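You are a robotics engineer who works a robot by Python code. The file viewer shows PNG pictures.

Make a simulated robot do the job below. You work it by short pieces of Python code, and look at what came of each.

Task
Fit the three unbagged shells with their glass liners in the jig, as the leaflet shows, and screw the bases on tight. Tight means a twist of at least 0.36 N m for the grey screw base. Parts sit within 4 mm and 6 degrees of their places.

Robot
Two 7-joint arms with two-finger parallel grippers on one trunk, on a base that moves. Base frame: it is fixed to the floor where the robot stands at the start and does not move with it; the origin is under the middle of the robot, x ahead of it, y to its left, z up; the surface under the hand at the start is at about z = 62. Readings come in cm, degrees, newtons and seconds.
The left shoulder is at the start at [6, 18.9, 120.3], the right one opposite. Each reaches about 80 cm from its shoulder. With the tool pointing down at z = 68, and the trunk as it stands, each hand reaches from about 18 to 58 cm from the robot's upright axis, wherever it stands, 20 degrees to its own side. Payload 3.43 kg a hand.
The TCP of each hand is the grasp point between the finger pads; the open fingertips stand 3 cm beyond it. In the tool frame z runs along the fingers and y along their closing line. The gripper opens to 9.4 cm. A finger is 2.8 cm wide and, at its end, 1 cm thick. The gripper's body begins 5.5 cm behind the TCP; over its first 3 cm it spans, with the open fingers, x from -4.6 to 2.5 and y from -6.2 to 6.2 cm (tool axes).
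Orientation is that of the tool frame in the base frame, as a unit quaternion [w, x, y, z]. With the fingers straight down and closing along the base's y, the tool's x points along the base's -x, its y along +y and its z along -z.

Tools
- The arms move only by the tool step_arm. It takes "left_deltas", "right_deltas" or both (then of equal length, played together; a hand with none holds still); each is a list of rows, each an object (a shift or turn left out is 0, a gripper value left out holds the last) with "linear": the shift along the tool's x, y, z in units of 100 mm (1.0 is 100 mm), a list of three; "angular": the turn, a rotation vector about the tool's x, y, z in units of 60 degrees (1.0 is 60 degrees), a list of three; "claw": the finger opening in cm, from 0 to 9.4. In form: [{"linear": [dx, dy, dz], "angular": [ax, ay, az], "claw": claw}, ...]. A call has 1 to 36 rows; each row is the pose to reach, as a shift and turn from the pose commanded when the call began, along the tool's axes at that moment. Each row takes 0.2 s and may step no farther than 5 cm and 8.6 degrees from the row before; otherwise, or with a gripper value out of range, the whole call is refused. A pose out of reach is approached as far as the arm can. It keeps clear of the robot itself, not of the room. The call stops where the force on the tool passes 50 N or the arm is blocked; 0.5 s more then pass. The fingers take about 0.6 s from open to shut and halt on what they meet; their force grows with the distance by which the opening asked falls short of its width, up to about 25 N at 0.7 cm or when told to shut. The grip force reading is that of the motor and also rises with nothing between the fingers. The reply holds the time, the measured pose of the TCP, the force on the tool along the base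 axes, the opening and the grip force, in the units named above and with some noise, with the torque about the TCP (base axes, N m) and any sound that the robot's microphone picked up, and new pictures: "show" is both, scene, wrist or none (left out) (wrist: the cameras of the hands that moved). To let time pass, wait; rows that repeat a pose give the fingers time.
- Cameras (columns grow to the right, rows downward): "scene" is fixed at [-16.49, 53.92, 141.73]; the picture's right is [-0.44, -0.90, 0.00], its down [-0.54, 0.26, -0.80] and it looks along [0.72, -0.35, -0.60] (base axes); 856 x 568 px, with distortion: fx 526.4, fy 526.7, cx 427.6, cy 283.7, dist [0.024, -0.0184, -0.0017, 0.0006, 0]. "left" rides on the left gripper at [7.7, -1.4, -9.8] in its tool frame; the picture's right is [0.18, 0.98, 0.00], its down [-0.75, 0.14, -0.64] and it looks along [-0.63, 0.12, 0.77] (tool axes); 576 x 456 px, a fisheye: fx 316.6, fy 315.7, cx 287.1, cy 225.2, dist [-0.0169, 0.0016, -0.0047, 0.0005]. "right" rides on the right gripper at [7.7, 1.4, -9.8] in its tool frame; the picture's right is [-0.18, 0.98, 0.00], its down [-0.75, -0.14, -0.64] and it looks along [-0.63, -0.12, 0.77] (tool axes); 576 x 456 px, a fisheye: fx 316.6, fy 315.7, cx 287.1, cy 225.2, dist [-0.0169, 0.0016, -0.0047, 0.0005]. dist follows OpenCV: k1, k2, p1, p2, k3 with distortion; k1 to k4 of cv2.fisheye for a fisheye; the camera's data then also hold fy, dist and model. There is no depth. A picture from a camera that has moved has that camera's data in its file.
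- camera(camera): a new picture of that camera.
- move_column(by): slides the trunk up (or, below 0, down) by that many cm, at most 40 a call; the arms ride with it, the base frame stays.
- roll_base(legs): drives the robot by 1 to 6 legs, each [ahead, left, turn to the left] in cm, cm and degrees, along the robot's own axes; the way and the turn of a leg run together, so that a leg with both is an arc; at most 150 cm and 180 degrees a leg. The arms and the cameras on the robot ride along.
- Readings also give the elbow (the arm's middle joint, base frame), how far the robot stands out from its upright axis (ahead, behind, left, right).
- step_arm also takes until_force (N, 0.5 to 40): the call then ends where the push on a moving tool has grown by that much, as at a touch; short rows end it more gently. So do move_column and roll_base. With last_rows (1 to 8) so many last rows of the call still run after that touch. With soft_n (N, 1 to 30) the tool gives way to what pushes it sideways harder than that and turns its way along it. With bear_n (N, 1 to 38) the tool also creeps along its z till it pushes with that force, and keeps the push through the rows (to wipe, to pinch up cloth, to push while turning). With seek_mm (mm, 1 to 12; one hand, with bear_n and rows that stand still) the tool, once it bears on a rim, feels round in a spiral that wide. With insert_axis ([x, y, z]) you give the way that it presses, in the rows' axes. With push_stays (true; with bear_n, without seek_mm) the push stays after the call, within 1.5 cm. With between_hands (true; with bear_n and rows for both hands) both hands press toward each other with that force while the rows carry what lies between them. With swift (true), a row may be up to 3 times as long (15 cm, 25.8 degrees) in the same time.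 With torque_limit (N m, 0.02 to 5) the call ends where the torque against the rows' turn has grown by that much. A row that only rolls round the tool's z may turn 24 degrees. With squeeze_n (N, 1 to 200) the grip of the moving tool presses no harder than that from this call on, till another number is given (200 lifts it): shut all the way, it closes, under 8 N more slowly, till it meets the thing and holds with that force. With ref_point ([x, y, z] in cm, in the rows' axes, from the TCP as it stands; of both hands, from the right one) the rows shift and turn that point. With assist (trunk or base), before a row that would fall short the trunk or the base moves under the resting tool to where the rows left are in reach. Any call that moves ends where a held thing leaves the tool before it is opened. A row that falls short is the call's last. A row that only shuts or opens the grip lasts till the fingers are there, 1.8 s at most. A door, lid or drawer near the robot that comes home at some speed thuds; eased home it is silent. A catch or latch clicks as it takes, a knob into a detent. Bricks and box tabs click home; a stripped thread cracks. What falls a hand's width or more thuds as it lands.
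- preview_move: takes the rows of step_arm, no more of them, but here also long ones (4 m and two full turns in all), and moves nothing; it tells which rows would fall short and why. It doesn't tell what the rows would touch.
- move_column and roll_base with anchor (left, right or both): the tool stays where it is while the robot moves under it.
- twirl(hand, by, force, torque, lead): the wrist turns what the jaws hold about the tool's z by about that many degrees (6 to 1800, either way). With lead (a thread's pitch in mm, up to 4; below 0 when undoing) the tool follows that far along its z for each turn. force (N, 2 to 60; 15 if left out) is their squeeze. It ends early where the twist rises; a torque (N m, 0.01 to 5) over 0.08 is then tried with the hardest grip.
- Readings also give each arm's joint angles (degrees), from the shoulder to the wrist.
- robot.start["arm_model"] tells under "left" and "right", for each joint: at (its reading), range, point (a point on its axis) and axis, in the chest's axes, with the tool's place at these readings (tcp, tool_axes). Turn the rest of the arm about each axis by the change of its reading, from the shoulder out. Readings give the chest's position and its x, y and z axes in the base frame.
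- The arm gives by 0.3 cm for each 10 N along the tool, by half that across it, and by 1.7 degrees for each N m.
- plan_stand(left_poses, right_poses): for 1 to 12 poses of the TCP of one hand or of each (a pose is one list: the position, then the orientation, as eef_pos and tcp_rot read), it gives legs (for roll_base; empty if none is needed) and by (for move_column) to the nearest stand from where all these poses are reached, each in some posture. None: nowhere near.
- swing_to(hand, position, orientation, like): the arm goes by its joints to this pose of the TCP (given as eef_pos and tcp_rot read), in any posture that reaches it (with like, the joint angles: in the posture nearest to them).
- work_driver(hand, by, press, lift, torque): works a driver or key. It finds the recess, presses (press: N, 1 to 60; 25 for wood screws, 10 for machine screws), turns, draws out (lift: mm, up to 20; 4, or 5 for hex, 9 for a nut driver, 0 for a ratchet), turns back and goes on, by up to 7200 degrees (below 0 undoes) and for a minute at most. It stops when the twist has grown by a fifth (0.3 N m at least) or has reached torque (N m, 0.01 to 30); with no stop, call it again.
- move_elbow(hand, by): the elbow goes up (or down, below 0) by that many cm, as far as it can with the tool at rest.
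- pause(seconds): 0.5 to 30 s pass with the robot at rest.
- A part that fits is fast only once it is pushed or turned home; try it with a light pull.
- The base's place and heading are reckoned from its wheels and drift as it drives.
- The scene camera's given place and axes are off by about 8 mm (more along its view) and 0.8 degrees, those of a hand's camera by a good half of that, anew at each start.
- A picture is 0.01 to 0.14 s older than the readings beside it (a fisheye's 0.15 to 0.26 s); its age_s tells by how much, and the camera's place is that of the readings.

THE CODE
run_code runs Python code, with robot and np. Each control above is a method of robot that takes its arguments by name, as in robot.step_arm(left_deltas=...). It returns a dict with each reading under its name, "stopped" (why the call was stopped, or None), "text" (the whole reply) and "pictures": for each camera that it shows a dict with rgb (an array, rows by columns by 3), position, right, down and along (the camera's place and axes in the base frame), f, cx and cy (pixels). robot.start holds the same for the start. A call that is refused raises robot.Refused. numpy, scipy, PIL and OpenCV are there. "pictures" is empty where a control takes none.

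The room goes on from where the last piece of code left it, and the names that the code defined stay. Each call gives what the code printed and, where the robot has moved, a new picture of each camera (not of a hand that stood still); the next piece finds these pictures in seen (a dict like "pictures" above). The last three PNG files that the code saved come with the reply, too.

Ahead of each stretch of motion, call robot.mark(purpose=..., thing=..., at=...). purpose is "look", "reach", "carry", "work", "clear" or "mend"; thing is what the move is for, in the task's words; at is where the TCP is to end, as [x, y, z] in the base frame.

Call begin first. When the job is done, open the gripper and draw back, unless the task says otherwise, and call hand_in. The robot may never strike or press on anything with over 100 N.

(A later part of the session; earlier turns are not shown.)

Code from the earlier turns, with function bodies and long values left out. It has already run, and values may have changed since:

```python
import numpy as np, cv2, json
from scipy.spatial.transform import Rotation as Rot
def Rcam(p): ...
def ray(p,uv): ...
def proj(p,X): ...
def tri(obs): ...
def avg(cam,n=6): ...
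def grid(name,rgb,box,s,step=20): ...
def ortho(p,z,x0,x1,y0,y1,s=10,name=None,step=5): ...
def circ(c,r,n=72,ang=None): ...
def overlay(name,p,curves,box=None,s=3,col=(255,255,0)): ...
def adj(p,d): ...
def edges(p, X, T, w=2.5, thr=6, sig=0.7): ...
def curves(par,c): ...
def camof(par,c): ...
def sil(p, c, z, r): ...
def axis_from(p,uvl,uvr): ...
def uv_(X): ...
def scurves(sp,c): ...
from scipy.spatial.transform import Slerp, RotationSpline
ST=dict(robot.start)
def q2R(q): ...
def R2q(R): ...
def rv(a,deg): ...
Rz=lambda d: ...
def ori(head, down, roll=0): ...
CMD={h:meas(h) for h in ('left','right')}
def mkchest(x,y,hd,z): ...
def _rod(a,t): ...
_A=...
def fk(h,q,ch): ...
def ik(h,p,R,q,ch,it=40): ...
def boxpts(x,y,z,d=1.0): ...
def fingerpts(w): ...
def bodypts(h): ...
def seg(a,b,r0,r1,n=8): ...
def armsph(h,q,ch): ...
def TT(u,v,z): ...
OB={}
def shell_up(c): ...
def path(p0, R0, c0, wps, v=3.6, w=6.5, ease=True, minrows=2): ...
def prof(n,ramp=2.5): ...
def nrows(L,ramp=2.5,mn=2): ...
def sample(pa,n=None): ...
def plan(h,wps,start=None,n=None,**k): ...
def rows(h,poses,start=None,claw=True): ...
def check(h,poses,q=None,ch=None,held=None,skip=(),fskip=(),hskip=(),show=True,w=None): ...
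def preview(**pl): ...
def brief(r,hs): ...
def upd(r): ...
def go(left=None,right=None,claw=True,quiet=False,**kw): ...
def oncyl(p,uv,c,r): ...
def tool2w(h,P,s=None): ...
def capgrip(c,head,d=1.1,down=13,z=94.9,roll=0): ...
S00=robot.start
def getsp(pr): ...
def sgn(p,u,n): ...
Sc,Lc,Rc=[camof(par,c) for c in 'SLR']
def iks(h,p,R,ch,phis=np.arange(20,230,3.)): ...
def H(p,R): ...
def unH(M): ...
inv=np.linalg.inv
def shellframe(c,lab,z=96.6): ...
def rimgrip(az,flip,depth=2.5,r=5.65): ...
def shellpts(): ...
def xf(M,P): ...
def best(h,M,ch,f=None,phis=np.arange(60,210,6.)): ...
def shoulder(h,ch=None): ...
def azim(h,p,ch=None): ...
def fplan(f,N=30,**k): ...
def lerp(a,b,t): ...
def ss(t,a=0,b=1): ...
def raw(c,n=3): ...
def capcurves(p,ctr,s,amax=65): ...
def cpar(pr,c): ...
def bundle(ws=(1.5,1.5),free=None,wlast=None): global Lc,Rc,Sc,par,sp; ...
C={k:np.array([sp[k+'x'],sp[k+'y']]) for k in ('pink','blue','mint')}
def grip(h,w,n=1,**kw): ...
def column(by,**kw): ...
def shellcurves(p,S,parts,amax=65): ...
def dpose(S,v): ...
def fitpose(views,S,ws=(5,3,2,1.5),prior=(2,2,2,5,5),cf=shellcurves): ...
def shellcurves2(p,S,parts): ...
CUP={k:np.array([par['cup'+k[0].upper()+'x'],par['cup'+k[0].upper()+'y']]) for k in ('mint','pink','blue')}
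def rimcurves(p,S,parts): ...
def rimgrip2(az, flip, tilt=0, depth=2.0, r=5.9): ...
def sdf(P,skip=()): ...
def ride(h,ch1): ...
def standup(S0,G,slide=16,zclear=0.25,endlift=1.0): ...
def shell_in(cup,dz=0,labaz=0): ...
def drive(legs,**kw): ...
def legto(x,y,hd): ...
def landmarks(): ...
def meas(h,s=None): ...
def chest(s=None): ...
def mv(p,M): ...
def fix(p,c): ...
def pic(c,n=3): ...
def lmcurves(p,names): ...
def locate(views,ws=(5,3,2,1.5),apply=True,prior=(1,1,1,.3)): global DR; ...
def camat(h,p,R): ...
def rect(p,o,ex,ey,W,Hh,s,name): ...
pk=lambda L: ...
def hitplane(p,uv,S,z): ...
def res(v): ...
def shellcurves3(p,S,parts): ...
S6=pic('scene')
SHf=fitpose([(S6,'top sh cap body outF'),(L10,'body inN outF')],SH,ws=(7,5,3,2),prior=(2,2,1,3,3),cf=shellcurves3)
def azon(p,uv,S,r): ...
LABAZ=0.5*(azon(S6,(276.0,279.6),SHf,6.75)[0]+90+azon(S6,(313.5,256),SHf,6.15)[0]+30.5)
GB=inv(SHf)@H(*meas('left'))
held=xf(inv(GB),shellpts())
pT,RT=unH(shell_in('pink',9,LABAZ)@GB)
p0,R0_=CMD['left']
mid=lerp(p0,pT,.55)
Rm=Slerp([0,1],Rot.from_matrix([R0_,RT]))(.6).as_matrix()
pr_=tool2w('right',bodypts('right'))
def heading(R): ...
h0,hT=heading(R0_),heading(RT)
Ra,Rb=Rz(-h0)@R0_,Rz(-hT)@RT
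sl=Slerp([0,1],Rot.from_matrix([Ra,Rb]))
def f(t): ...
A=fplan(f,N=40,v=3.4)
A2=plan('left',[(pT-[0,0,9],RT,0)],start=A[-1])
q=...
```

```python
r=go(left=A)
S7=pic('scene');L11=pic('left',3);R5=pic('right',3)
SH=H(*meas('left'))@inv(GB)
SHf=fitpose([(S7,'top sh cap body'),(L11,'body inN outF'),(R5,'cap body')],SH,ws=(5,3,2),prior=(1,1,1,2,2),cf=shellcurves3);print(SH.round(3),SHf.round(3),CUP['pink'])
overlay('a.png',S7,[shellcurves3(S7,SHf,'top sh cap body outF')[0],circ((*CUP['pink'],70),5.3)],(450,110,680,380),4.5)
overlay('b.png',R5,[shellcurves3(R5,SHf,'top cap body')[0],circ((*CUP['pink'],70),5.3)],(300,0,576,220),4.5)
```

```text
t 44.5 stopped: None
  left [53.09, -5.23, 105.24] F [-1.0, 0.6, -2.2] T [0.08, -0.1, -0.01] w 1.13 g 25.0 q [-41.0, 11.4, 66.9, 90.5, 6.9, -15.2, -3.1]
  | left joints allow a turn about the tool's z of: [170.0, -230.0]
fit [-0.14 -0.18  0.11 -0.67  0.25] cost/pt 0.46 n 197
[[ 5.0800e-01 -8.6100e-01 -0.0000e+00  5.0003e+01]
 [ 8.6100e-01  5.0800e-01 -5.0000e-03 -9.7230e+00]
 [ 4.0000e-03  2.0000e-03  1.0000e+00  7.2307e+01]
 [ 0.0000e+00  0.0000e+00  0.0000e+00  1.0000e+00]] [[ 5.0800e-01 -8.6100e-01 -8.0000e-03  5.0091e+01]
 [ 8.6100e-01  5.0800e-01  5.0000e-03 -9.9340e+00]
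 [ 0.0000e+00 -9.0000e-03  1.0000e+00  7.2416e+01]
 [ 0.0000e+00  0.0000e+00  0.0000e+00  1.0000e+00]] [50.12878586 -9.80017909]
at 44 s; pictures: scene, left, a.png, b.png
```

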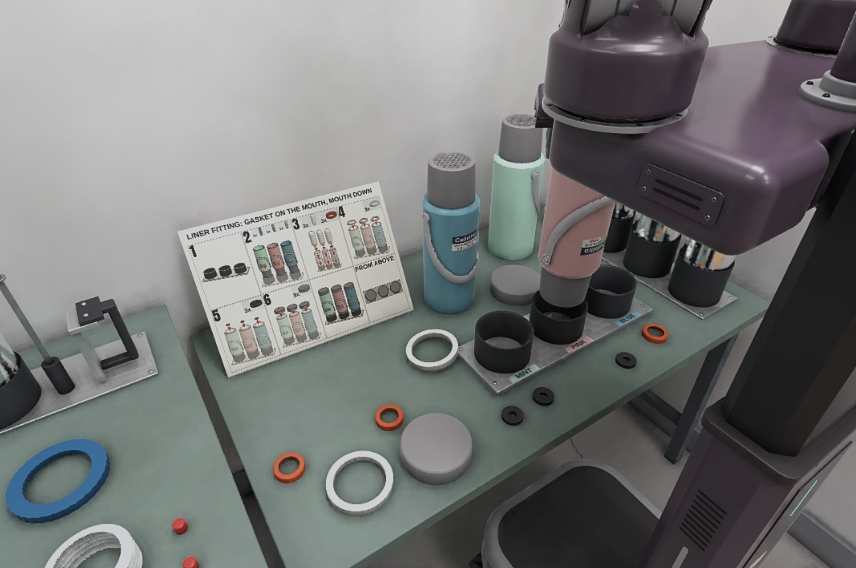

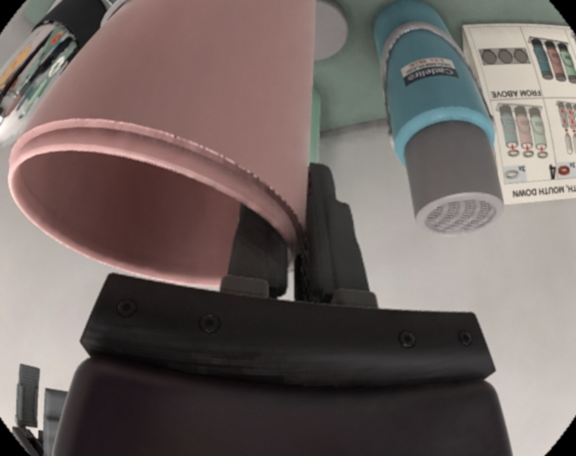

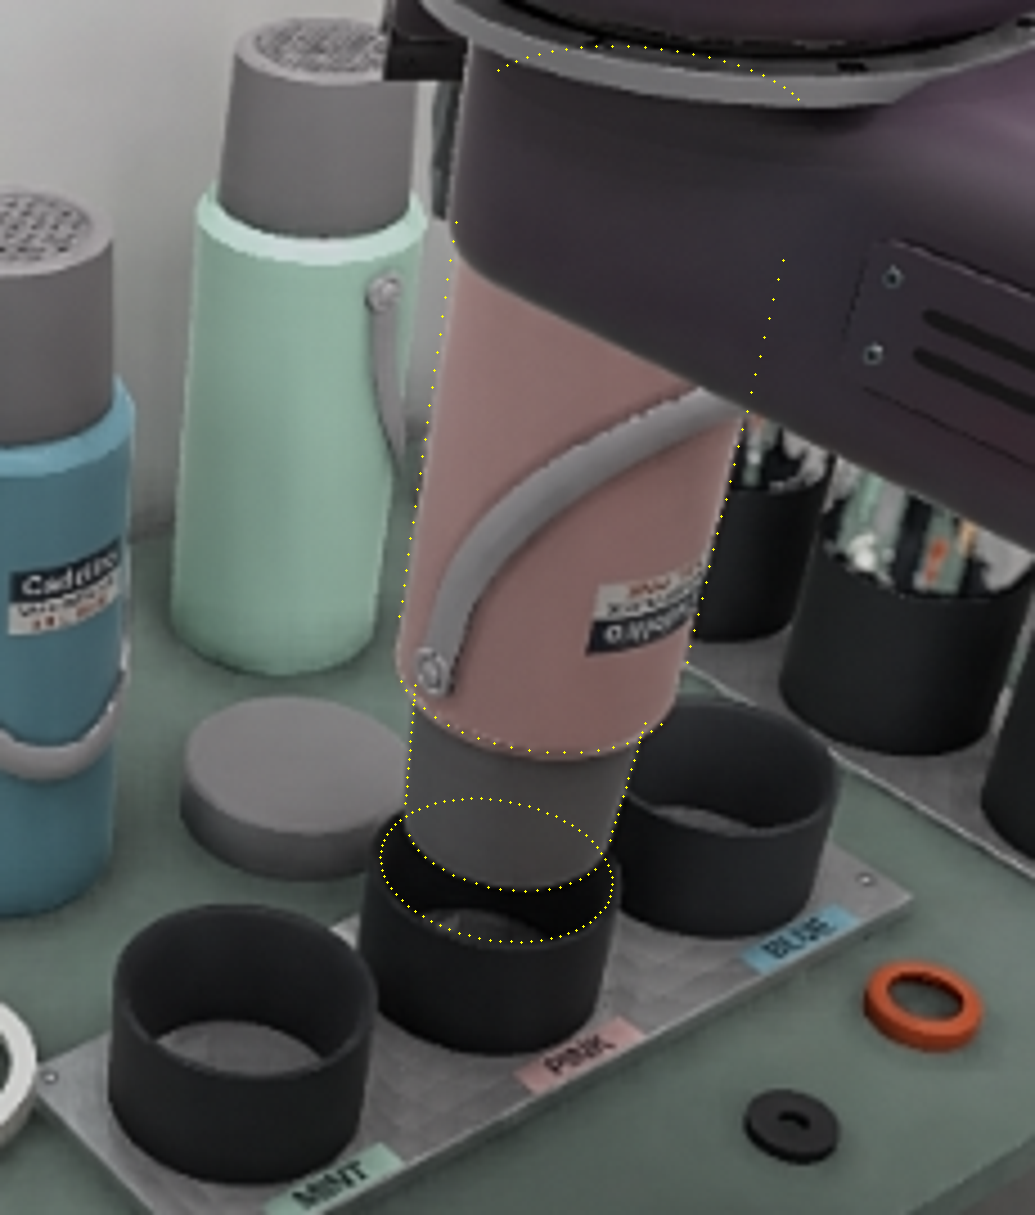

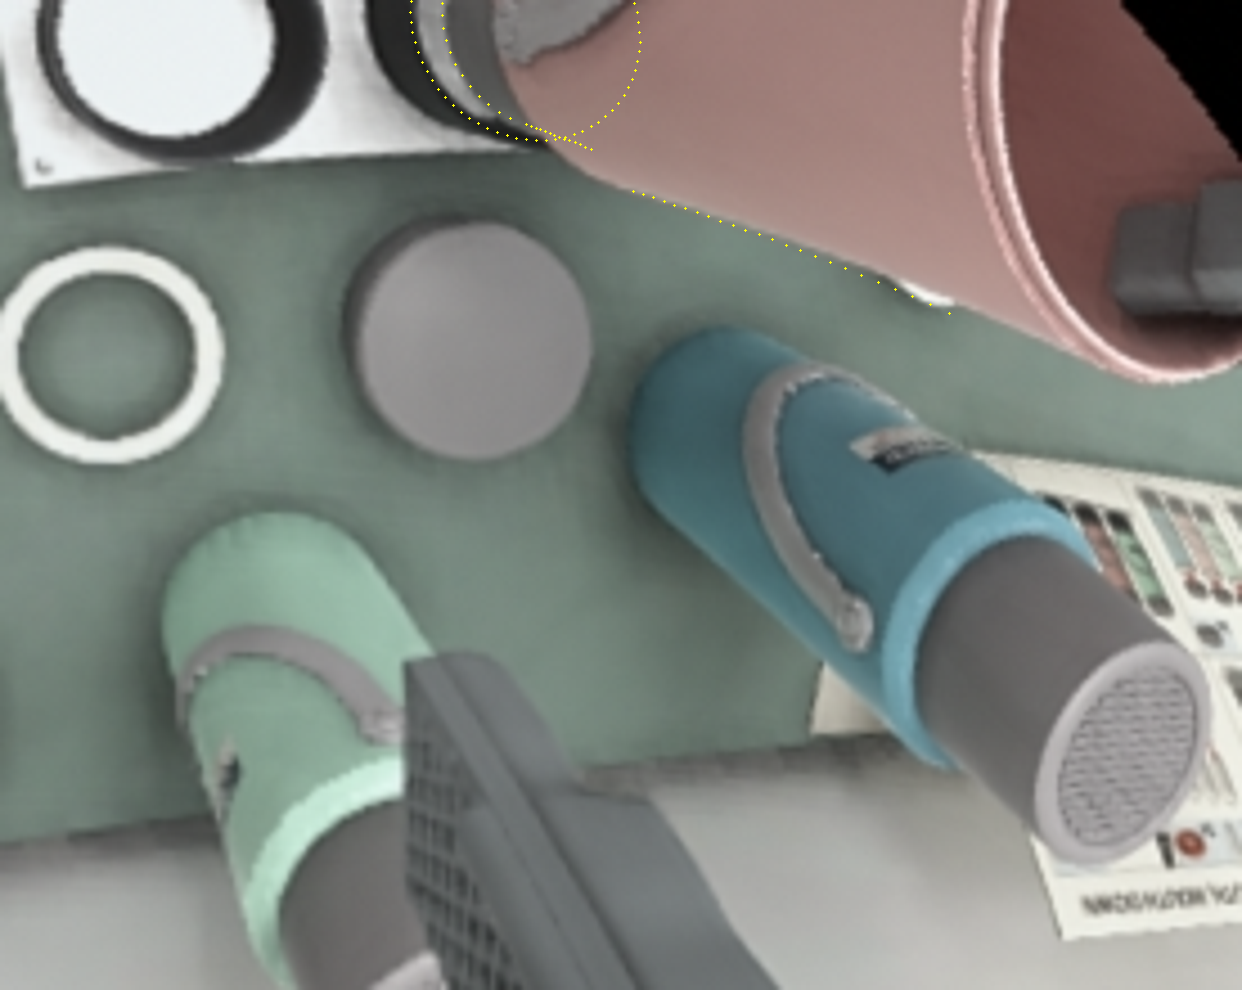

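```python
a1=azon(S7,(580.7,251.7),SHf,6.15);a2=azon(S7,(545.5,258.3),SHf,6.75);print(a1,a2)
LABAZ=0.5*(a1[0]+30.5+a2[0]+90);print(LABAZ)
GB=inv(SHf)@H(*meas('left'))
pT,RT=unH(shell_in('pink',0,LABAZ)@GB)
A=plan('left',[(pT+[0,0,5],RT,0),(pT+[0,0,1.6],RT,0)],v=2.5);r=go(left=A)
A=plan('left',[(pT-[0,0,1.0],RT,0)],v=.35);r=go(left=A,until_force=4)
print((H(*meas('left'))@inv(GB))[:3,2:].round(3))
```

```text
(np.float64(94.5), np.float64(14.6)) (np.float64(38.8), np.float64(11.6))
126.9
t 45.8 stopped: None
  left [53.14, -5.38, 97.79] F [-0.7, 0.2, -2.6] T [0.15, -0.02, 0.03] w 1.13 g 25.2 q [-41.1, 27.3, 69.6, 78.2, 5.7, -20.9, -1.9]
  | left joints allow a turn about the tool's z of: [170.0, -180.0]
t 47.6 stopped: stopped in row 7 (left hand): the force on the tool changed by as much as was asked; the commanded pose now lies on the row's line, as far along as the tool got
  left [53.29, -5.3, 96.53] F [-0.7, 0.7, -1.5] T [0.22, 0.06, -0.05] w 1.13 g 25.2 q [-41.0, 29.9, 69.5, 76.2, 5.4, -21.3, -1.6]
  | left joints allow a turn about the tool's z of: [170.0, -180.0]
  | stopped in row 7 (left hand): the force on the tool changed by as much as was asked; the commanded pose now lies on the row's line, as far along as the tool got
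[[ 2.0000e-03  4.9938e+01]
 [-3.0000e-03 -9.7580e+00]
 [ 1.0000e+00  6.3701e+01]]
at 48 s; pictures: scene, left
```

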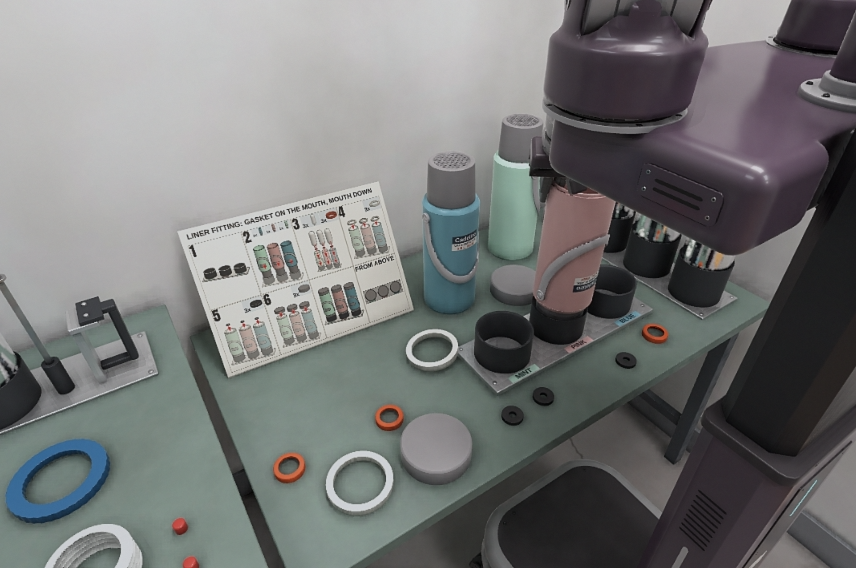

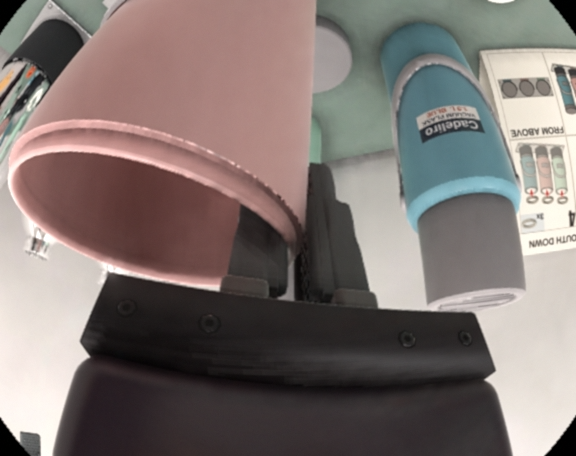

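```python
robot.mark(purpose='work',thing='pink shell',at=[float(x) for x in CMD['left'][0]-[0,0,1]])
p,R=CMD['left']
r=go(left=[(p,R,0)]*3,squeeze_n=8)
for dz in (0.35,0.7,1.05):
    r=go(left=[(p-[0,0,dz],R,0)]*4,quiet=True);print(dz,r['stopped'],r['left_eef_pos'],r['left_wrist_force'],r['left_torque'],r['left_width'],r['left_grasp_force'],[l for l in r['text'].split('\n') if 'heard' in l or 'mean' in l])
    if r['left_wrist_force'][2]>16: break
L12=pic('left',2);S8=pic('scene',3)
SHf2=fitpose([(S8,'sh body'),(L12,'body inN outF')],H(*meas('left'))@inv(GB),ws=(5,3,2),prior=(.3,.3,1,1,1),cf=shellcurves3);print(SHf2.round(3))
```

```text
t 48.3 stopped: None
  left [53.26, -5.27, 96.55] F [0.9, 0.5, -1.3] T [0.12, 0.1, -0.04] w 1.17 g 8.6 q [-40.8, 29.8, 69.7, 76.2, 4.2, -21.5, -0.6]
  | left joints allow a turn about the tool's z of: [170.0, -180.0]
0.35 None [53.44, -5.34, 96.51] [1.5, 1.8, 8.9] [0.15, 0.12, -0.04] 1.18 9.1 ['left_mean force: [1.73, 2.33, 9.35]', 'right_mean force: [0.26, -0.06, -0.48]']
0.7 None [53.37, -5.26, 96.25] [2.8, 1.3, 10.7] [0.19, 0.11, -0.04] 1.16 9.4 ['left_mean force: [2.37, 2.29, 9.92]', 'right_mean force: [-0.26, 0.0, -0.08]']
1.05 None [53.46, -5.28, 96.02] [1.9, 1.6, 8.3] [0.18, 0.11, 0.02] 1.21 7.9 ['left_mean force: [2.09, 2.33, 9.31]', 'right_mean force: [0.03, -0.41, 0.05]']
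fit [-0.39 -0.12  0.2  -0.66  0.96] cost/pt 0.55 n 114
[[ 5.0600e-01 -8.6300e-01 -3.0000e-03  5.0152e+01]
 [ 8.6300e-01  5.0500e-01  2.0000e-02 -1.0212e+01]
 [-1.6000e-02 -1.2000e-02  1.0000e+00  6.3389e+01]
 [ 0.0000e+00  0.0000e+00  0.0000e+00  1.0000e+00]]
at 51 s; pictures: scene, left
```

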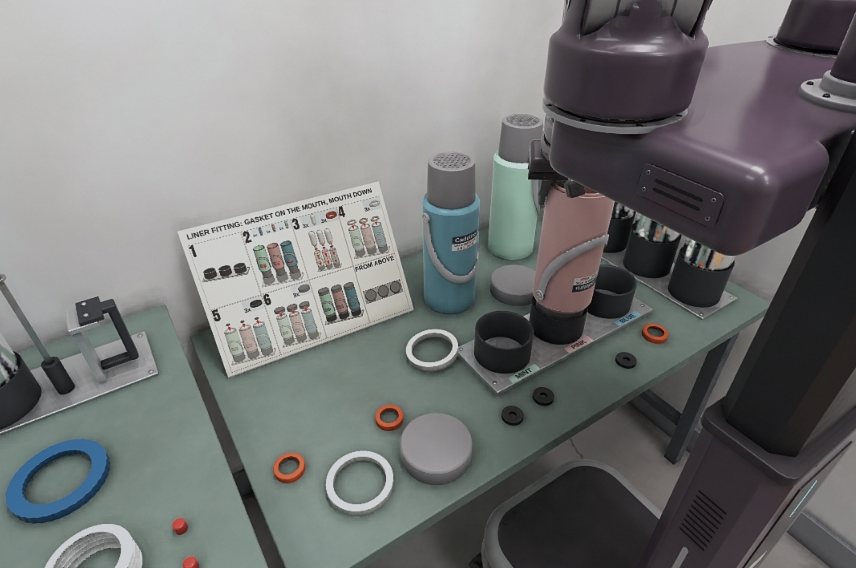

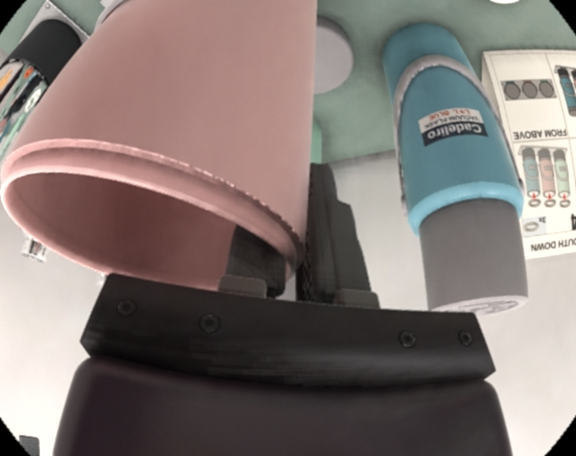

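```python
OB['pinkJ']=[(*CUP['pink'],6.2,70,98),(*CUP['pink'],6.9,73,88)]
def capgrip2(c,head,down=30,depth=1.2,past=1.6,ztop=96.9):
    # lower finger edge crosses the cap's diameter at 'depth'; tip corner goes 'past' cm further along the tool
    R=ori(head,down);X=np.r_[c,ztop-depth];return X-R[:,0]*1.4+R[:,2]*(past-3),R
def flippath(S0,g,rho,c1,sgn_):
    ax=np.array([np.cos(np.radians(g)),np.sin(np.radians(g)),0]);c0=xf(S0,[[0,0,17]])[0]
    def f(t):
        R=rv(ax,sgn_*rho*t)@S0[:3,:3];c=lerp(c0,c1,t);return H(c-R[:,2]*17,R)
    return f
def margins(h,q):
    rg=_A[h][5].copy();rg[1,1]=112;return min((q-rg[:,0]).min(),(rg[:,1]-q).min(),q[2]+12)
def track(h,Ms,q,ch,skip=()):
    m=99;cl=99;Q=[];SS=[]
    for M in Ms:
        q,e=ik(h,*unH(M),q,ch);Q.append(q);m=min(m,margins(h,q) if e<.1 else -10)
        S=armsph(h,q,ch);S=np.vstack([S,np.c_[xf(M,[[0,0,-9],[0,4,-8],[0,-4,-8],[8.3,0,-11]]),[4.5,3.5,3.5,3]]]);SS.append(S)
        cl=min(cl,min((d-S[:,3]).min() for d in sdf(S[:,:3],skip).values()))
    return m,cl,Q,SS
def armdist(SA,SB): return min((np.linalg.norm(a[:,None,:3]-b[None,:,:3],axis=2)-a[:,None,3]-b[None,:,3]).min() for a,b in zip(SA,SB))
import itertools,time
GAb=inv(shellframe(C['blue'],185,96.9))@H(*capgrip2(C['blue'],5,25))
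def evalflip(GA,Hs,x,y,z,hA,g,az,tilt,c1,rho=150,skip=('blue',),base=None):
    ch=mkchest(*(base or (18,-4,6.5)),Hs);S0=H([x,y,z],ori(hA,25))@inv(GA);f=flippath(S0,g,rho,c1,-1)
    e=S0[:3,:3]@np.array([np.cos(np.radians(az)),np.sin(np.radians(az)),0]);GBs=[rimgrip2(az,fl,tl,2,5.7) for fl in (1,-1) for tl in (tilt,-tilt)]
    GBs=[G for G in GBs if (S0@G)[0,2]>0];Ss=[f(t) for t in np.linspace(0,1,11)]
    a=best('right',S0@GA,ch,lambda q:q[5]<0 and abs(q[6])<90,np.arange(100,200,10.))
    if a[0]<3: return None
    mA,cA,QA,SA=track('right',[S@GA for S in Ss],a[1],ch,skip);res=[]
    if mA<0: return None
    for G in GBs:
        b=best('left',S0@G,ch,lambda q:q[5]<0 and q[1]<112,np.arange(90,160,5.))
        if b[0]<2: continue
        mB,cB,QB,SB=track('left',[S@G for S in Ss],b[1],ch,skip)
        res.append((round(min(mA,mB),1),round(min(cA,cB),1),round(armdist(SA,SB),1),QA[0].round(0),QA[-1].round(0),QB[0].round(0),QB[-1].round(0),G))
    return max(res,key=lambda a:a[0]) if res else None
t0=time.time();out=[]
for Hs,x,y,z,hA,az in itertools.product((108,118),(58,64),(24,32),(124,132),(25,),(-90,90)):
    r_=evalflip(GAb,Hs,x,y,z,hA,hA-5,az,32,np.array([x-2,y,z-22.]))
    if r_: out.append((r_[:3],(Hs,x,y,z,hA,az),r_[3:7]))
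out.sort(key=lambda a:-a[0][0]);print(time.time()-t0)
for o in out[:12]: print(o)
```

```text
1.2307453155517578
at 51 s; pictures: none, as the robot has not moved
```

```python
def evalflip(GA,Hs,x,y,z,hA,g,az,tilt,c1,rho=150,skip=('blue',),base=None,dn=25,dbg=False):
    ch=mkchest(*(base or (18,-4,6.5)),Hs);S0=H([x,y,z],ori(hA,dn))@inv(GA);f=flippath(S0,g,rho,c1,1)
    GBs=[rimgrip2(az,fl,tl,2,5.7) for fl in (1,-1) for tl in (tilt,-tilt)]
    GBs=[G for G in GBs if (S0@G)[0,2]>0];Ss=[f(t) for t in np.linspace(0,1,11)]
    a=best('right',S0@GA,ch,lambda q:q[5]<0 and abs(q[6])<90,np.arange(60,200,8.))
    if dbg: print('A',a)
    if a[0]<3: return None
    mA,cA,QA,SA=track('right',[S@GA for S in Ss],a[1],ch,skip);res=[]
    if dbg: print(mA,np.round(QA))
    if mA<0: return None
    for G in GBs:
        b=best('left',S0@G,ch,lambda q:q[5]<0 and q[1]<112,np.arange(80,160,5.))
        if dbg: print('B',b)
        if b[0]<2: continue
        mB,cB,QB,SB=track('left',[S@G for S in Ss],b[1],ch,skip)
        res.append((round(min(mA,mB),1),round(min(cA,cB),1),round(armdist(SA,SB),1),QA[0].round(0),QA[-1].round(0),QB[0].round(0),QB[-1].round(0),G))
    return max(res,key=lambda a:a[0]) if res else None
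evalflip(GAb,112,62,28,126,25,20,90,32,np.array([60,28,104.]),dbg=True)
t0=time.time();out=[]
for Hs,x,y,z,hA,az in itertools.product((108,118),(58,66),(22,30),(124,132),(25,45),(-90,90)):
    r_=evalflip(GAb,Hs,x,y,z,hA,hA-5,az,32,np.array([x-2,y,z-22.]))
    if r_: out.append((r_[:3],(Hs,x,y,z,hA,az),r_[3:7]))
out.sort(key=lambda a:-a[0][0]);print(time.time()-t0)
for o in out[:12]: print(o)
```

```text
A (-99, None)
0.6431770324707031
at 51 s; pictures: none, as the robot has not moved
```

```python
def evalflip(GA,Hs,x,y,z,hA,g,az,tilt,c1,rho=150,skip=('blue',),base=None,dn=25,dbg=False):
    ch=mkchest(*(base or (18,-4,6.5)),Hs);S0=H([x,y,z],ori(hA,dn))@inv(GA);f=flippath(S0,g,rho,c1,1)
    GBs=[rimgrip2(az,fl,tl,2,5.7) for fl in (1,-1) for tl in (tilt,-tilt)]
    GBs=[G for G in GBs if (S0@G)[0,2]>0];Ss=[f(t) for t in np.linspace(0,1,13)]
    a=best('right',S0@GA,ch,lambda q:q[5]<0,np.arange(60,200,8.))
    if dbg: print('A',a)
    if a[0]<3: return None
    mA,cA,QA,SA=track('right',[S@GA for S in Ss],a[1],ch,skip);res=[]
    if dbg: print(mA,np.round(QA))
    if mA<0: return None
    for G in GBs:
        b=best('left',S0@G,ch,lambda q:q[5]<0 and q[1]<112,np.arange(80,160,5.))
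        if dbg: print('B',b)
        if b[0]<2: continue
        mB,cB,QB,SB=track('left',[S@G for S in Ss],b[1],ch,skip)
        res.append((round(min(mA,mB),1),round(min(cA,cB),1),round(armdist(SA,SB),1),QA[0].round(0),QA[-1].round(0),QB[0].round(0),QB[-1].round(0),G))
    return max(res,key=lambda a:a[0]) if res else None
ch=mkchest(18,-4,6.5,112);print([(round(m),q.round(0)) for m,q in iks('right',np.array([62,28,126.]),ori(25,25),ch,np.arange(40,200,10.))][:6])
for dn in (25,10):
  GAb=inv(shellframe(C['blue'],185,96.9))@H(*capgrip2(C['blue'],5,dn))
  t0=time.time();out=[]
  for Hs,x,y,z,hA,az in itertools.product((110,120),(56,64),(16,24),(122,130),(20,45),(-90,90)):
    r_=evalflip(GAb,Hs,x,y,z,hA,hA-5,az,32,np.array([x-2,y+4,z-20.]),dn=dn)
    if r_: out.append((r_[:3],(Hs,x,y,z,hA,az),r_[3:7]))
  out.sort(key=lambda a:-a[0][0]);print(dn,time.time()-t0)
  for o in out[:8]: print(o)
```

```text
[(35, array([ -59.,   21.,   23.,   56.,  117.,  -41., -104.])), (23, array([ -59.,   13.,   52.,   25.,  126.,  -46., -116.])), (14, array([-59.,  21.,  23.,  56., -63.,  41.,  76.])), (9, array([-59.,  13.,  52.,  25., -54.,  46.,  64.])), (-3, array([-59.,  15.,  65.,  -1., -48.,  53.,  53.])), (-3, array([ -59.,   15.,   65.,   -1.,  132.,  -53., -127.]))]
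25 2.429758071899414
10 1.3859198093414307
at 51 s; pictures: none, as the robot has not moved
```

```python
def evalflip(GA,Hs,x,y,z,hA,g,az,tilt,c1,rho=150,skip=('blue',),base=None,dn=25,dbg=False):
    ch=mkchest(*(base or (18,-4,6.5)),Hs);S0=H([x,y,z],ori(hA,dn))@inv(GA);f=flippath(S0,g,rho,c1,1)
    GBs=[rimgrip2(az,fl,tl,2,5.7) for fl in (1,-1) for tl in (tilt,-tilt)]
    GBs=[G for G in GBs if (S0@G)[0,2]>0];Ss=[f(t) for t in np.linspace(0,1,13)]
    a=best('right',S0@GA,ch,lambda q:abs(q[4])<90,np.arange(60,200,8.))
    if dbg: print('A',a)
    if a[0]<3: return None
    res=[]
    for G in GBs:
        b=best('left',S0@G,ch,lambda q:q[5]<0 and q[1]<112,np.arange(80,160,5.))
        if dbg: print('B',b)
        if b[0]<2: continue
        mA,cA,QA,SA=track('right',[S@GA for S in Ss],a[1],ch,skip)
        if dbg: print(mA,np.round(QA))
        mB,cB,QB,SB=track('left',[S@G for S in Ss],b[1],ch,skip)
        if dbg: print(mB,np.round(QB))
        res.append((round(min(mA,mB),1),round(min(cA,cB),1),round(armdist(SA,SB),1),QA[0].round(0),QA[-1].round(0),QB[0].round(0),QB[-1].round(0),G))
    return max(res,key=lambda a:a[0]) if res else None
GAb=inv(shellframe(C['blue'],185,96.9))@H(*capgrip2(C['blue'],5,25))
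evalflip(GAb,112,64,20,124,50,40,90,32,np.array([60,22,104.]),dbg=True)
```

```text
A (np.float64(15.20336185805094), array([-40.34583565,  15.28116542,   2.87336186,  97.84547272,
       -71.32958611,  -3.01730463,  69.9713522 ]))
B (np.float64(-13.483342403495328), array([  -5.7102594 ,   87.71112623,   76.5424153 ,   -9.25354153,
         30.83295582, -128.4833424 ,  -24.12668309]))
B (np.float64(-13.483342403495328), array([  -5.7102594 ,   87.71112623,   76.5424153 ,   -9.25354153,
         30.83295582, -128.4833424 ,  155.87331691]))
at 51 s; pictures: none, as the robot has not moved
```

```python
def evalflip(GA,Hs,x,y,z,hA,g,az,tilt,c1,rho=150,skip=('blue',),base=None,dn=25,dbg=False,pre=0):
    ch=mkchest(*(base or (18,-4,6.5)),Hs);S0=H([x,y,z],ori(hA,dn))@inv(GA)
    ax=np.array([np.cos(np.radians(g)),np.sin(np.radians(g)),0]);S0=H([x,y,z],rv(ax,-pre)@ori(hA,dn))@inv(GA);f=flippath(S0,g,rho-pre,c1,-1)
    GBs=[rimgrip2(az,fl,tl,2,5.7) for fl in (1,-1) for tl in (tilt,-tilt)]
    GBs=[G for G in GBs if (S0[:3,:3]@(G[:3,2]*[1,1,0]))@ax>0];Ss=[f(t) for t in np.linspace(0,1,13)]
    a=best('left',S0@GA,ch,lambda q:abs(q[4])<90,np.arange(60,200,8.))
    if dbg: print('A',a)
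    if a[0]<3: return None
    res=[];tA=None
    for G in GBs:
        b=best('right',S0@G,ch,lambda q:q[5]<0 and q[1]<112,np.arange(80,160,5.))
        if dbg: print('B',b)
        if b[0]<2: continue
        tA=tA or track('left',[S@GA for S in Ss],a[1],ch,skip);mA,cA,QA,SA=tA
        if dbg: print(mA,np.round(QA))
        mB,cB,QB,SB=track('right',[S@G for S in Ss],b[1],ch,skip)
        if dbg: print(mB,np.round(QB))
        res.append((round(min(mA,mB),1),round(min(cA,cB),1),round(armdist(SA,SB),1),QA[0].round(0),QA[-1].round(0),QB[0].round(0),QB[-1].round(0),G))
    return max(res,key=lambda a:a[0]) if res else None
for dn in (15,):
  GAb=inv(shellframe(C['blue'],185,96.9))@H(*capgrip2(C['blue'],5,dn))
  t0=time.time();out=[]
  for Hs,x,y,z,hA,g,az,pre in itertools.product((112,120),(60,66),(24,32),(122,130),(10,30),(20,35),(-60,-90,-120,90),(0,20)):
    r_=evalflip(GAb,Hs,x,y,z,hA,g,az,32,np.array([x-4,y-2,z-16.]),dn=dn,pre=pre)
    if r_: out.append((r_[:3],(Hs,x,y,z,hA,g,az,pre),r_[3:7]))
  out.sort(key=lambda a:-min(a[0][0],3*a[0][1],3*a[0][2]));print(dn,time.time()-t0,len(out))
  for o in out[:14]: print([float(v) for v in o[0]],o[1],*o[2])
```

```text
15 2.6065962314605713 19
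[0.1, -1.4, 15.7] (120, 60, 32, 130, 30, 20, -60, 20) [ 16. -11.   8. 135.   3. -24.  18.] [  58.   66.   26.  110.  -65. -108.  130.] [ -41.  109.   24.    7.    8. -110.  -48.] [ -48.    7.   29.   68. -156.  -29.    8.]
[0.3, -3.3, 15.2] (112, 66, 32, 130, 10, 20, -60, 20) [ 25. -13.  23. 106. -62. -29.  74.] [  34.   33.   66.   89.  -20. -115.  146.] [ -40.  108.   11.   11.   13. -109.  116.] [ -38.   12.   32.   44. -140.  -50.  157.]
[-10.0, -2.1, 12.4] (112, 66, 32, 130, 10, 20, -90, 20) [ 25. -13.  23. 106. -62. -29.  74.] [  34.   33.   66.   89.  -20. -115.  146.] [ -33.   87.   32.   22.   -1. -106.  144.] [ -40.   33.  -20.   89. -138.  -32.  172.]
[-10.0, -2.6, 18.3] (112, 66, 32, 130, 10, 20, -120, 20) [ 25. -13.  23. 106. -62. -29.  74.] [  34.   33.   66.   89.  -20. -115.  146.] [-26.  88.  28.  19. -20. -96.  -8.] [ -40.   44.   -7.   40. -164.  -66.   49.]
[-10.0, -2.1, 19.4] (120, 60, 24, 130, 30, 20, -120, 20) [ -5. -13.   7. 138.  45. -31. -13.] [  46.   50.   60.   98.  -55. -115.  128.] [ -19.   92.   37.   16.  -37. -107.    7.] [ -38.   28.   -8.   82. -164.  -50.   60.]
[-10.0, -0.9, 11.7] (120, 60, 32, 130, 30, 20, -90, 20) [ 16. -11.   8. 135.   3. -24.  18.] [  58.   66.   26.  110.  -65. -108.  130.] [ -33.   98.   30.   17.  -11. -106.  158.] [ -48.   25.   -6.  105. -119.   -7.  172.]
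[-10.0, -2.4, 20.6] (120, 60, 32, 130, 30, 20, -120, 20) [ 16. -11.   8. 135.   3. -24.  18.] [  58.   66.   26.  110.  -65. -108.  130.] [-27. 112.   9.  14. -30. -96.   8.] [ -43.   37.   -0.   56. -164.  -59.   67.]
[-10.0, -2.0, 13.0] (120, 66, 24, 130, 30, 20, -90, 20) [ -5.   0.   2. 130.  46. -31. -13.] [  33.   53.   50.   98.  -39. -115.  137.] [ -21.  100.   25.   20.  -19. -108.  165.] [ -35.   23.   -7.  104. -128.  -19.  172.]
[0.0, -3.9, 17.1] (120, 60, 24, 130, 30, 20, 90, 20) [ -5. -13.   7. 138.  45. -31. -13.] [  46.   50.   60.   98.  -55. -115.  128.] [ -40.  104.   29.   17.   -7. -110.  -26.] [ -33.   -2.   22.   97. -161.  -27.   24.]
[0.0, -4.1, 16.6] (112, 66, 24, 130, 30, 35, -90, 20) [ -6. -14.  17. 113.  65. -27. -36.] [   2.   15.   88.   87.   24. -114.  153.] [ -20.   91.   30.   15.  -19. -103.  -12.] [ -33.   14.   34.   29. -152.  -67.    5.]
[-10.0, -4.2, 11.2] (120, 60, 24, 130, 30, 20, -90, 20) [ -5. -13.   7. 138.  45. -31. -13.] [  46.   50.   60.   98.  -55. -115.  128.] [ -24.   86.   55.    9.  -17. -112.  162.] [ -41.   21.  -15.  116. -124.  -14.  172.]
[0.1, -4.9, 15.7] (112, 60, 32, 122, 30, 20, -60, 20) [ 16. -11.   8. 135.   3. -24.  18.] [  58.   66.   26.  110.  -65. -108.  130.] [ -41.  109.   24.    7.    8. -110.  -48.] [ -48.    7.   29.   68. -156.  -29.    8.]
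[0.0, -6.1, 17.1] (112, 60, 24, 122, 30, 20, 90, 20) [ -5. -13.   7. 138.  45. -31. -13.] [  46.   50.   60.   98.  -55. -115.  128.] [ -40.  104.   29.   17.   -7. -110.  -26.] [ -33.   -2.   22.   97. -161.  -27.   24.]
[-10.0, -6.1, 11.7] (112, 60, 32, 122, 30, 20, -90, 20) [ 16. -11.   8. 135.   3. -24.  18.] [  58.   66.   26.  110.  -65. -108.  130.] [ -33.   98.   30.   17.  -11. -106.  158.] [ -48.   25.   -6.  105. -119.   -7.  172.]
at 51 s; pictures: none, as the robot has not moved
```

```python
Sb=shellframe(C['blue'],180,96.9);print([azon(L12,u,Sb,6.15) for u in [(421,143.5),(484,131.5),(417,112),(477,104)]])
pg,Rg=capgrip2(C['blue'],5,20,depth=1.15,past=1.6);f_=np.array([np.cos(np.radians(5)),np.sin(np.radians(5)),0]);pre=pg-f_*5.5
p,R=meas('left');CMD['left']=(p,R)
robot.mark(purpose='clear',thing='pink shell',at=[float(x) for x in p+[0,0,7]])
r=go(left=[(p,R,3.4)]*2,squeeze_n=200)
A=plan('left',[(p+[-0.5,0.3,7.5],R,3.6),(lerp(p,pre,.6)+[-1,1,7.5],Slerp([0,1],Rot.from_matrix([R,Rg]))(.55).as_matrix(),7),(pre,Rg,9.4)]);check('left',A,fskip=('pinkJ',));check('left',A[4:]);preview(left=A);print(pg,pre)
```

```text
[(np.float64(-37.4), np.float64(14.2)), (np.float64(23.1), np.float64(14.4)), (np.float64(-33.9), np.float64(18.1)), (np.float64(28.2), np.float64(18.2))]
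t 53.0 stopped: None
  left [53.46, -5.16, 95.96] F [-0.2, -0.7, 0.9] T [-0.03, 0.02, 0.0] w 3.44 g 0.1 q [-40.7, 31.6, 69.3, 75.0, 5.0, -21.4, -1.5]
  | left joints allow a turn about the tool's z of: [170.0, -180.0]
left n 13 ikerr 0.01 qend [-34.  51.  77.  52.  32. -70.  -0.] qmin [-42.  13.  68.  52.   5. -70.  -7.] qmax [-34.  51.  80.  90.  32. -17.  -0.] 
    [(('fing', 'blue'), (0.7, 12)), (('body', 'pinkJ'), (2.2, 12)), (('arm', 'pinkJ'), (4.4, 12)), (('body', 'blue'), (6.9, 12)), (('arm', 'blue'), (9.9, 12))]
left n 9 ikerr 0.00 qend [-34.  51.  77.  51.  32. -70.  -0.] qmin [-41.  13.  72.  51.  17. -70.  -7.] qmax [-34.  51.  81.  90.  32. -30.  -0.] 
    [(('fing', 'blue'), (0.7, 8)), (('body', 'pinkJ'), (2.2, 8)), (('fing', 'pinkJ'), (2.7, 0)), (('arm', 'pinkJ'), (4.4, 8)), (('body', 'blue'), (6.9, 8))]
every row is in reach
[69.76279617  5.6157445  97.54439787] [64.28372533  5.13638792 97.54439787]
at 53 s; pictures: scene, left
```

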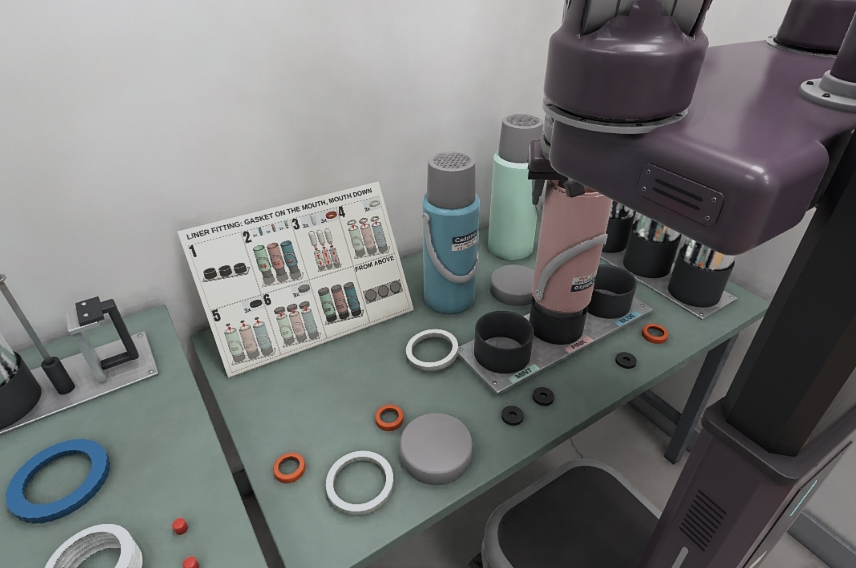

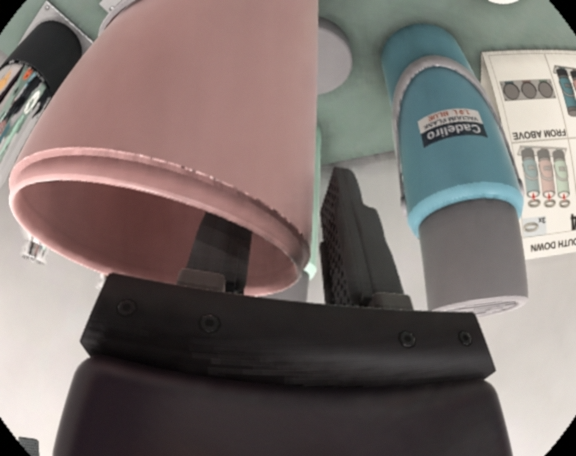

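```python
pre=pg-f_*6.2
A=plan('left',[(p+[-0.5,0.3,7.5],R,3.6),(lerp(p,pre,.6)+[-1,1,7.5],Slerp([0,1],Rot.from_matrix([R,Rg]))(.55).as_matrix(),7),(pre,Rg,9.4)],v=3)
robot.mark(purpose='reach',thing='blue shell',at=[float(x) for x in pg])
r=go(left=A)
L13=pic('left',4)
Sb=shellframe(C['blue'],185,96.9)
def fitup(views,c,z=96.9,prior=(1,1,.5)):
    S=fitpose(views,shellframe(c,180,z),ws=(6,4,2,1.5),prior=(*prior,.01,.01),cf=shellcurves3);return S
Sf=fitup([(L13,'top sh cap')],C['blue']);print(Sf[:3,3],C['blue'])
overlay('a.png',L13,[shellcurves3(L13,Sf,'top sh cap')[0]],(110,0,470,300),3.5)
```

```text
t 56.3 stopped: None
  left [63.85, 5.11, 96.96] F [-0.1, -0.7, 0.5] T [0.01, -0.02, 0.05] w 9.24 g 0.1 q [-34.5, 52.1, 76.4, 53.1, 32.6, -71.4, 1.0]
  | left joints allow a turn about the tool's z of: [180.0, -170.0]
fit [ 0.09  0.1   0.21  0.   -0.  ] cost/pt 0.16 n 69
[70.50656164  5.79256737 96.69220262] [70.59635358  5.68867133]
at 56 s; pictures: scene, left, a.png
```

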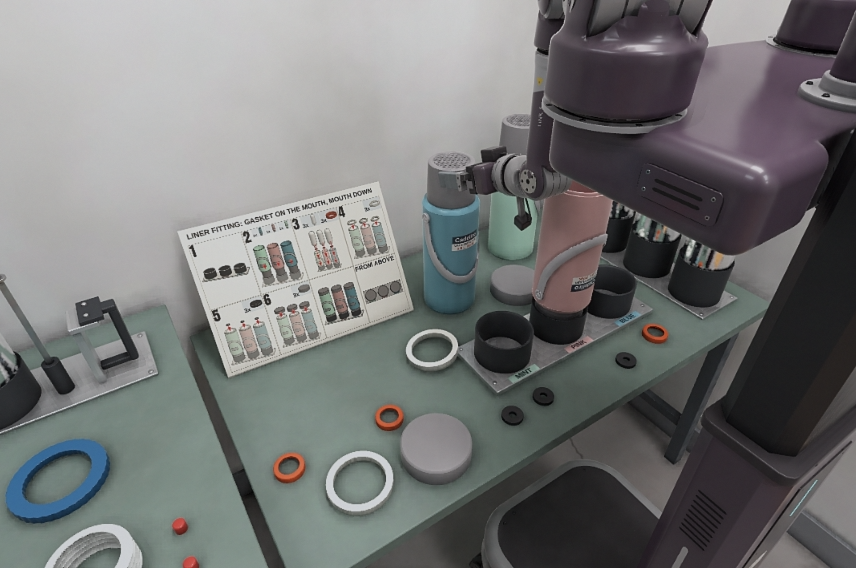

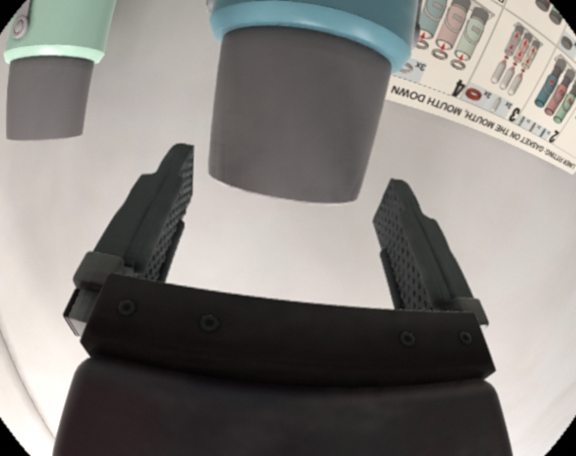

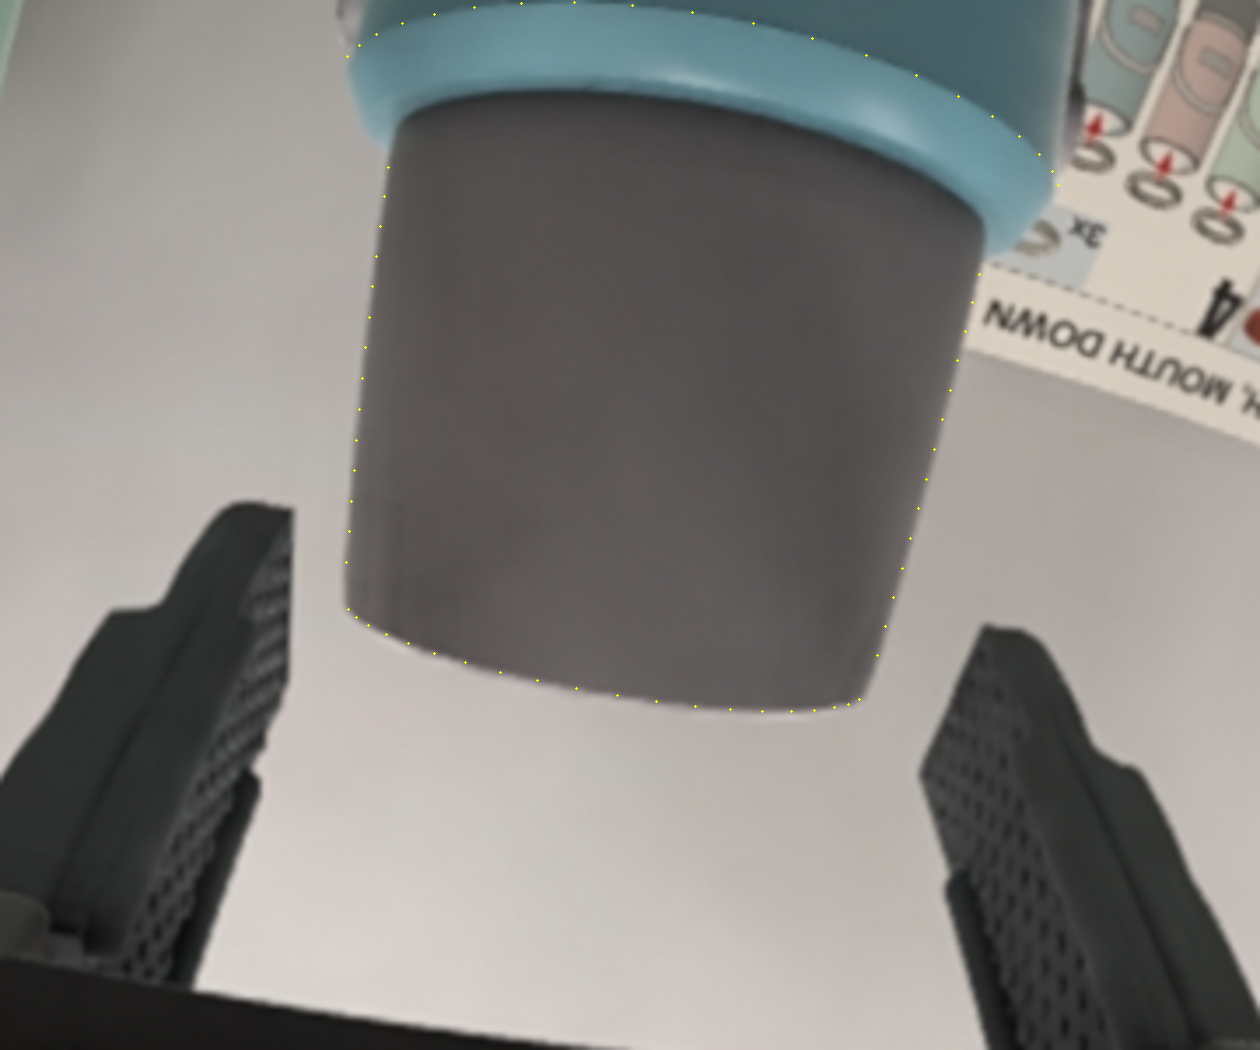

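```python
def camM(p): return H(np.array(p['position']),Rcam(p).T)
CT={'left':inv(H(*meas('left',S00)))@camM(Lc),'right':inv(H(*meas('right',S00)))@camM(Rc)}
def toolof(p,h):
    M=camM(p)@inv(CT[h]);u,_,vt=np.linalg.svd(M[:3,:3]);M[:3,:3]=u@vt;return M
def sync(h,p=None): CMD[h]=unH(toolof(p,h)) if p is not None else meas(h)
print(toolof(L13,'left')[:3,3],meas('left')[0],(inv(toolof(L13,'left'))@Sf)[:3,3])
r=go(left=[(*CMD['left'],9.4)]);sync('left',L13)
print(ST['left_width'])
```

```text
[63.48438784  5.16835863 97.05789582] [63.52480165  5.30245125 96.96      ] [-2.09509037  0.01763671  6.7412594 ]
t 56.5 stopped: None
  left [63.85, 5.09, 96.95] F [0.4, 0.3, -0.5] T [0.01, -0.01, -0.04] w 9.24 g 0.1 q [-34.5, 52.1, 76.4, 53.1, 32.6, -71.3, 1.0]
  | left joints allow a turn about the tool's z of: [180.0, -170.0]
9.24
at 57 s; pictures: scene
```

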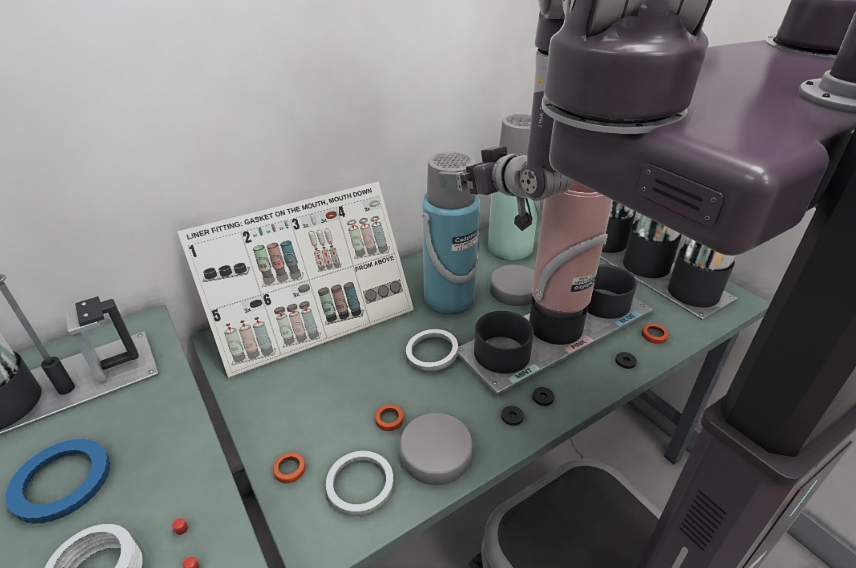

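```python
C['blue']=Sf[:2,3].copy();zb=Sf[2,3]
pg,Rg=capgrip2(C['blue'],5,20,depth=1.1,past=1.6,ztop=zb)
p,R=CMD['left'];p1=pg-Rg[:,2]*4.6
r=go(left=[(lerp(p,p1,.3),Rg,8.6),(lerp(p,p1,.7),Rg,8.6),(p1,Rg,9.4),(p1,Rg,9.4),(p1,Rg,9.4)])
L14=pic('left',3);Sf=fitup([(L14,'top sh cap')],C['blue'],zb);print(Sf[:3,3],(inv(toolof(L14,'left'))@Sf)[:3,3])
```

```text
t 57.7 stopped: None
  left [65.8, 5.13, 98.88] F [0.1, -0.1, 0.6] T [-0.03, -0.03, -0.01] w 9.4 g 0.1 q [-32.5, 48.3, 75.6, 55.0, 31.0, -69.3, -0.4]
  | left joints allow a turn about the tool's z of: [170.0, -170.0]
fit [-0.05 -0.02 -0.26  0.    0.  ] cost/pt 0.16 n 55
[70.55218956  5.77112587 96.95691208] [0.17660347 0.0850033  5.53565662]
at 58 s; pictures: scene, left
```

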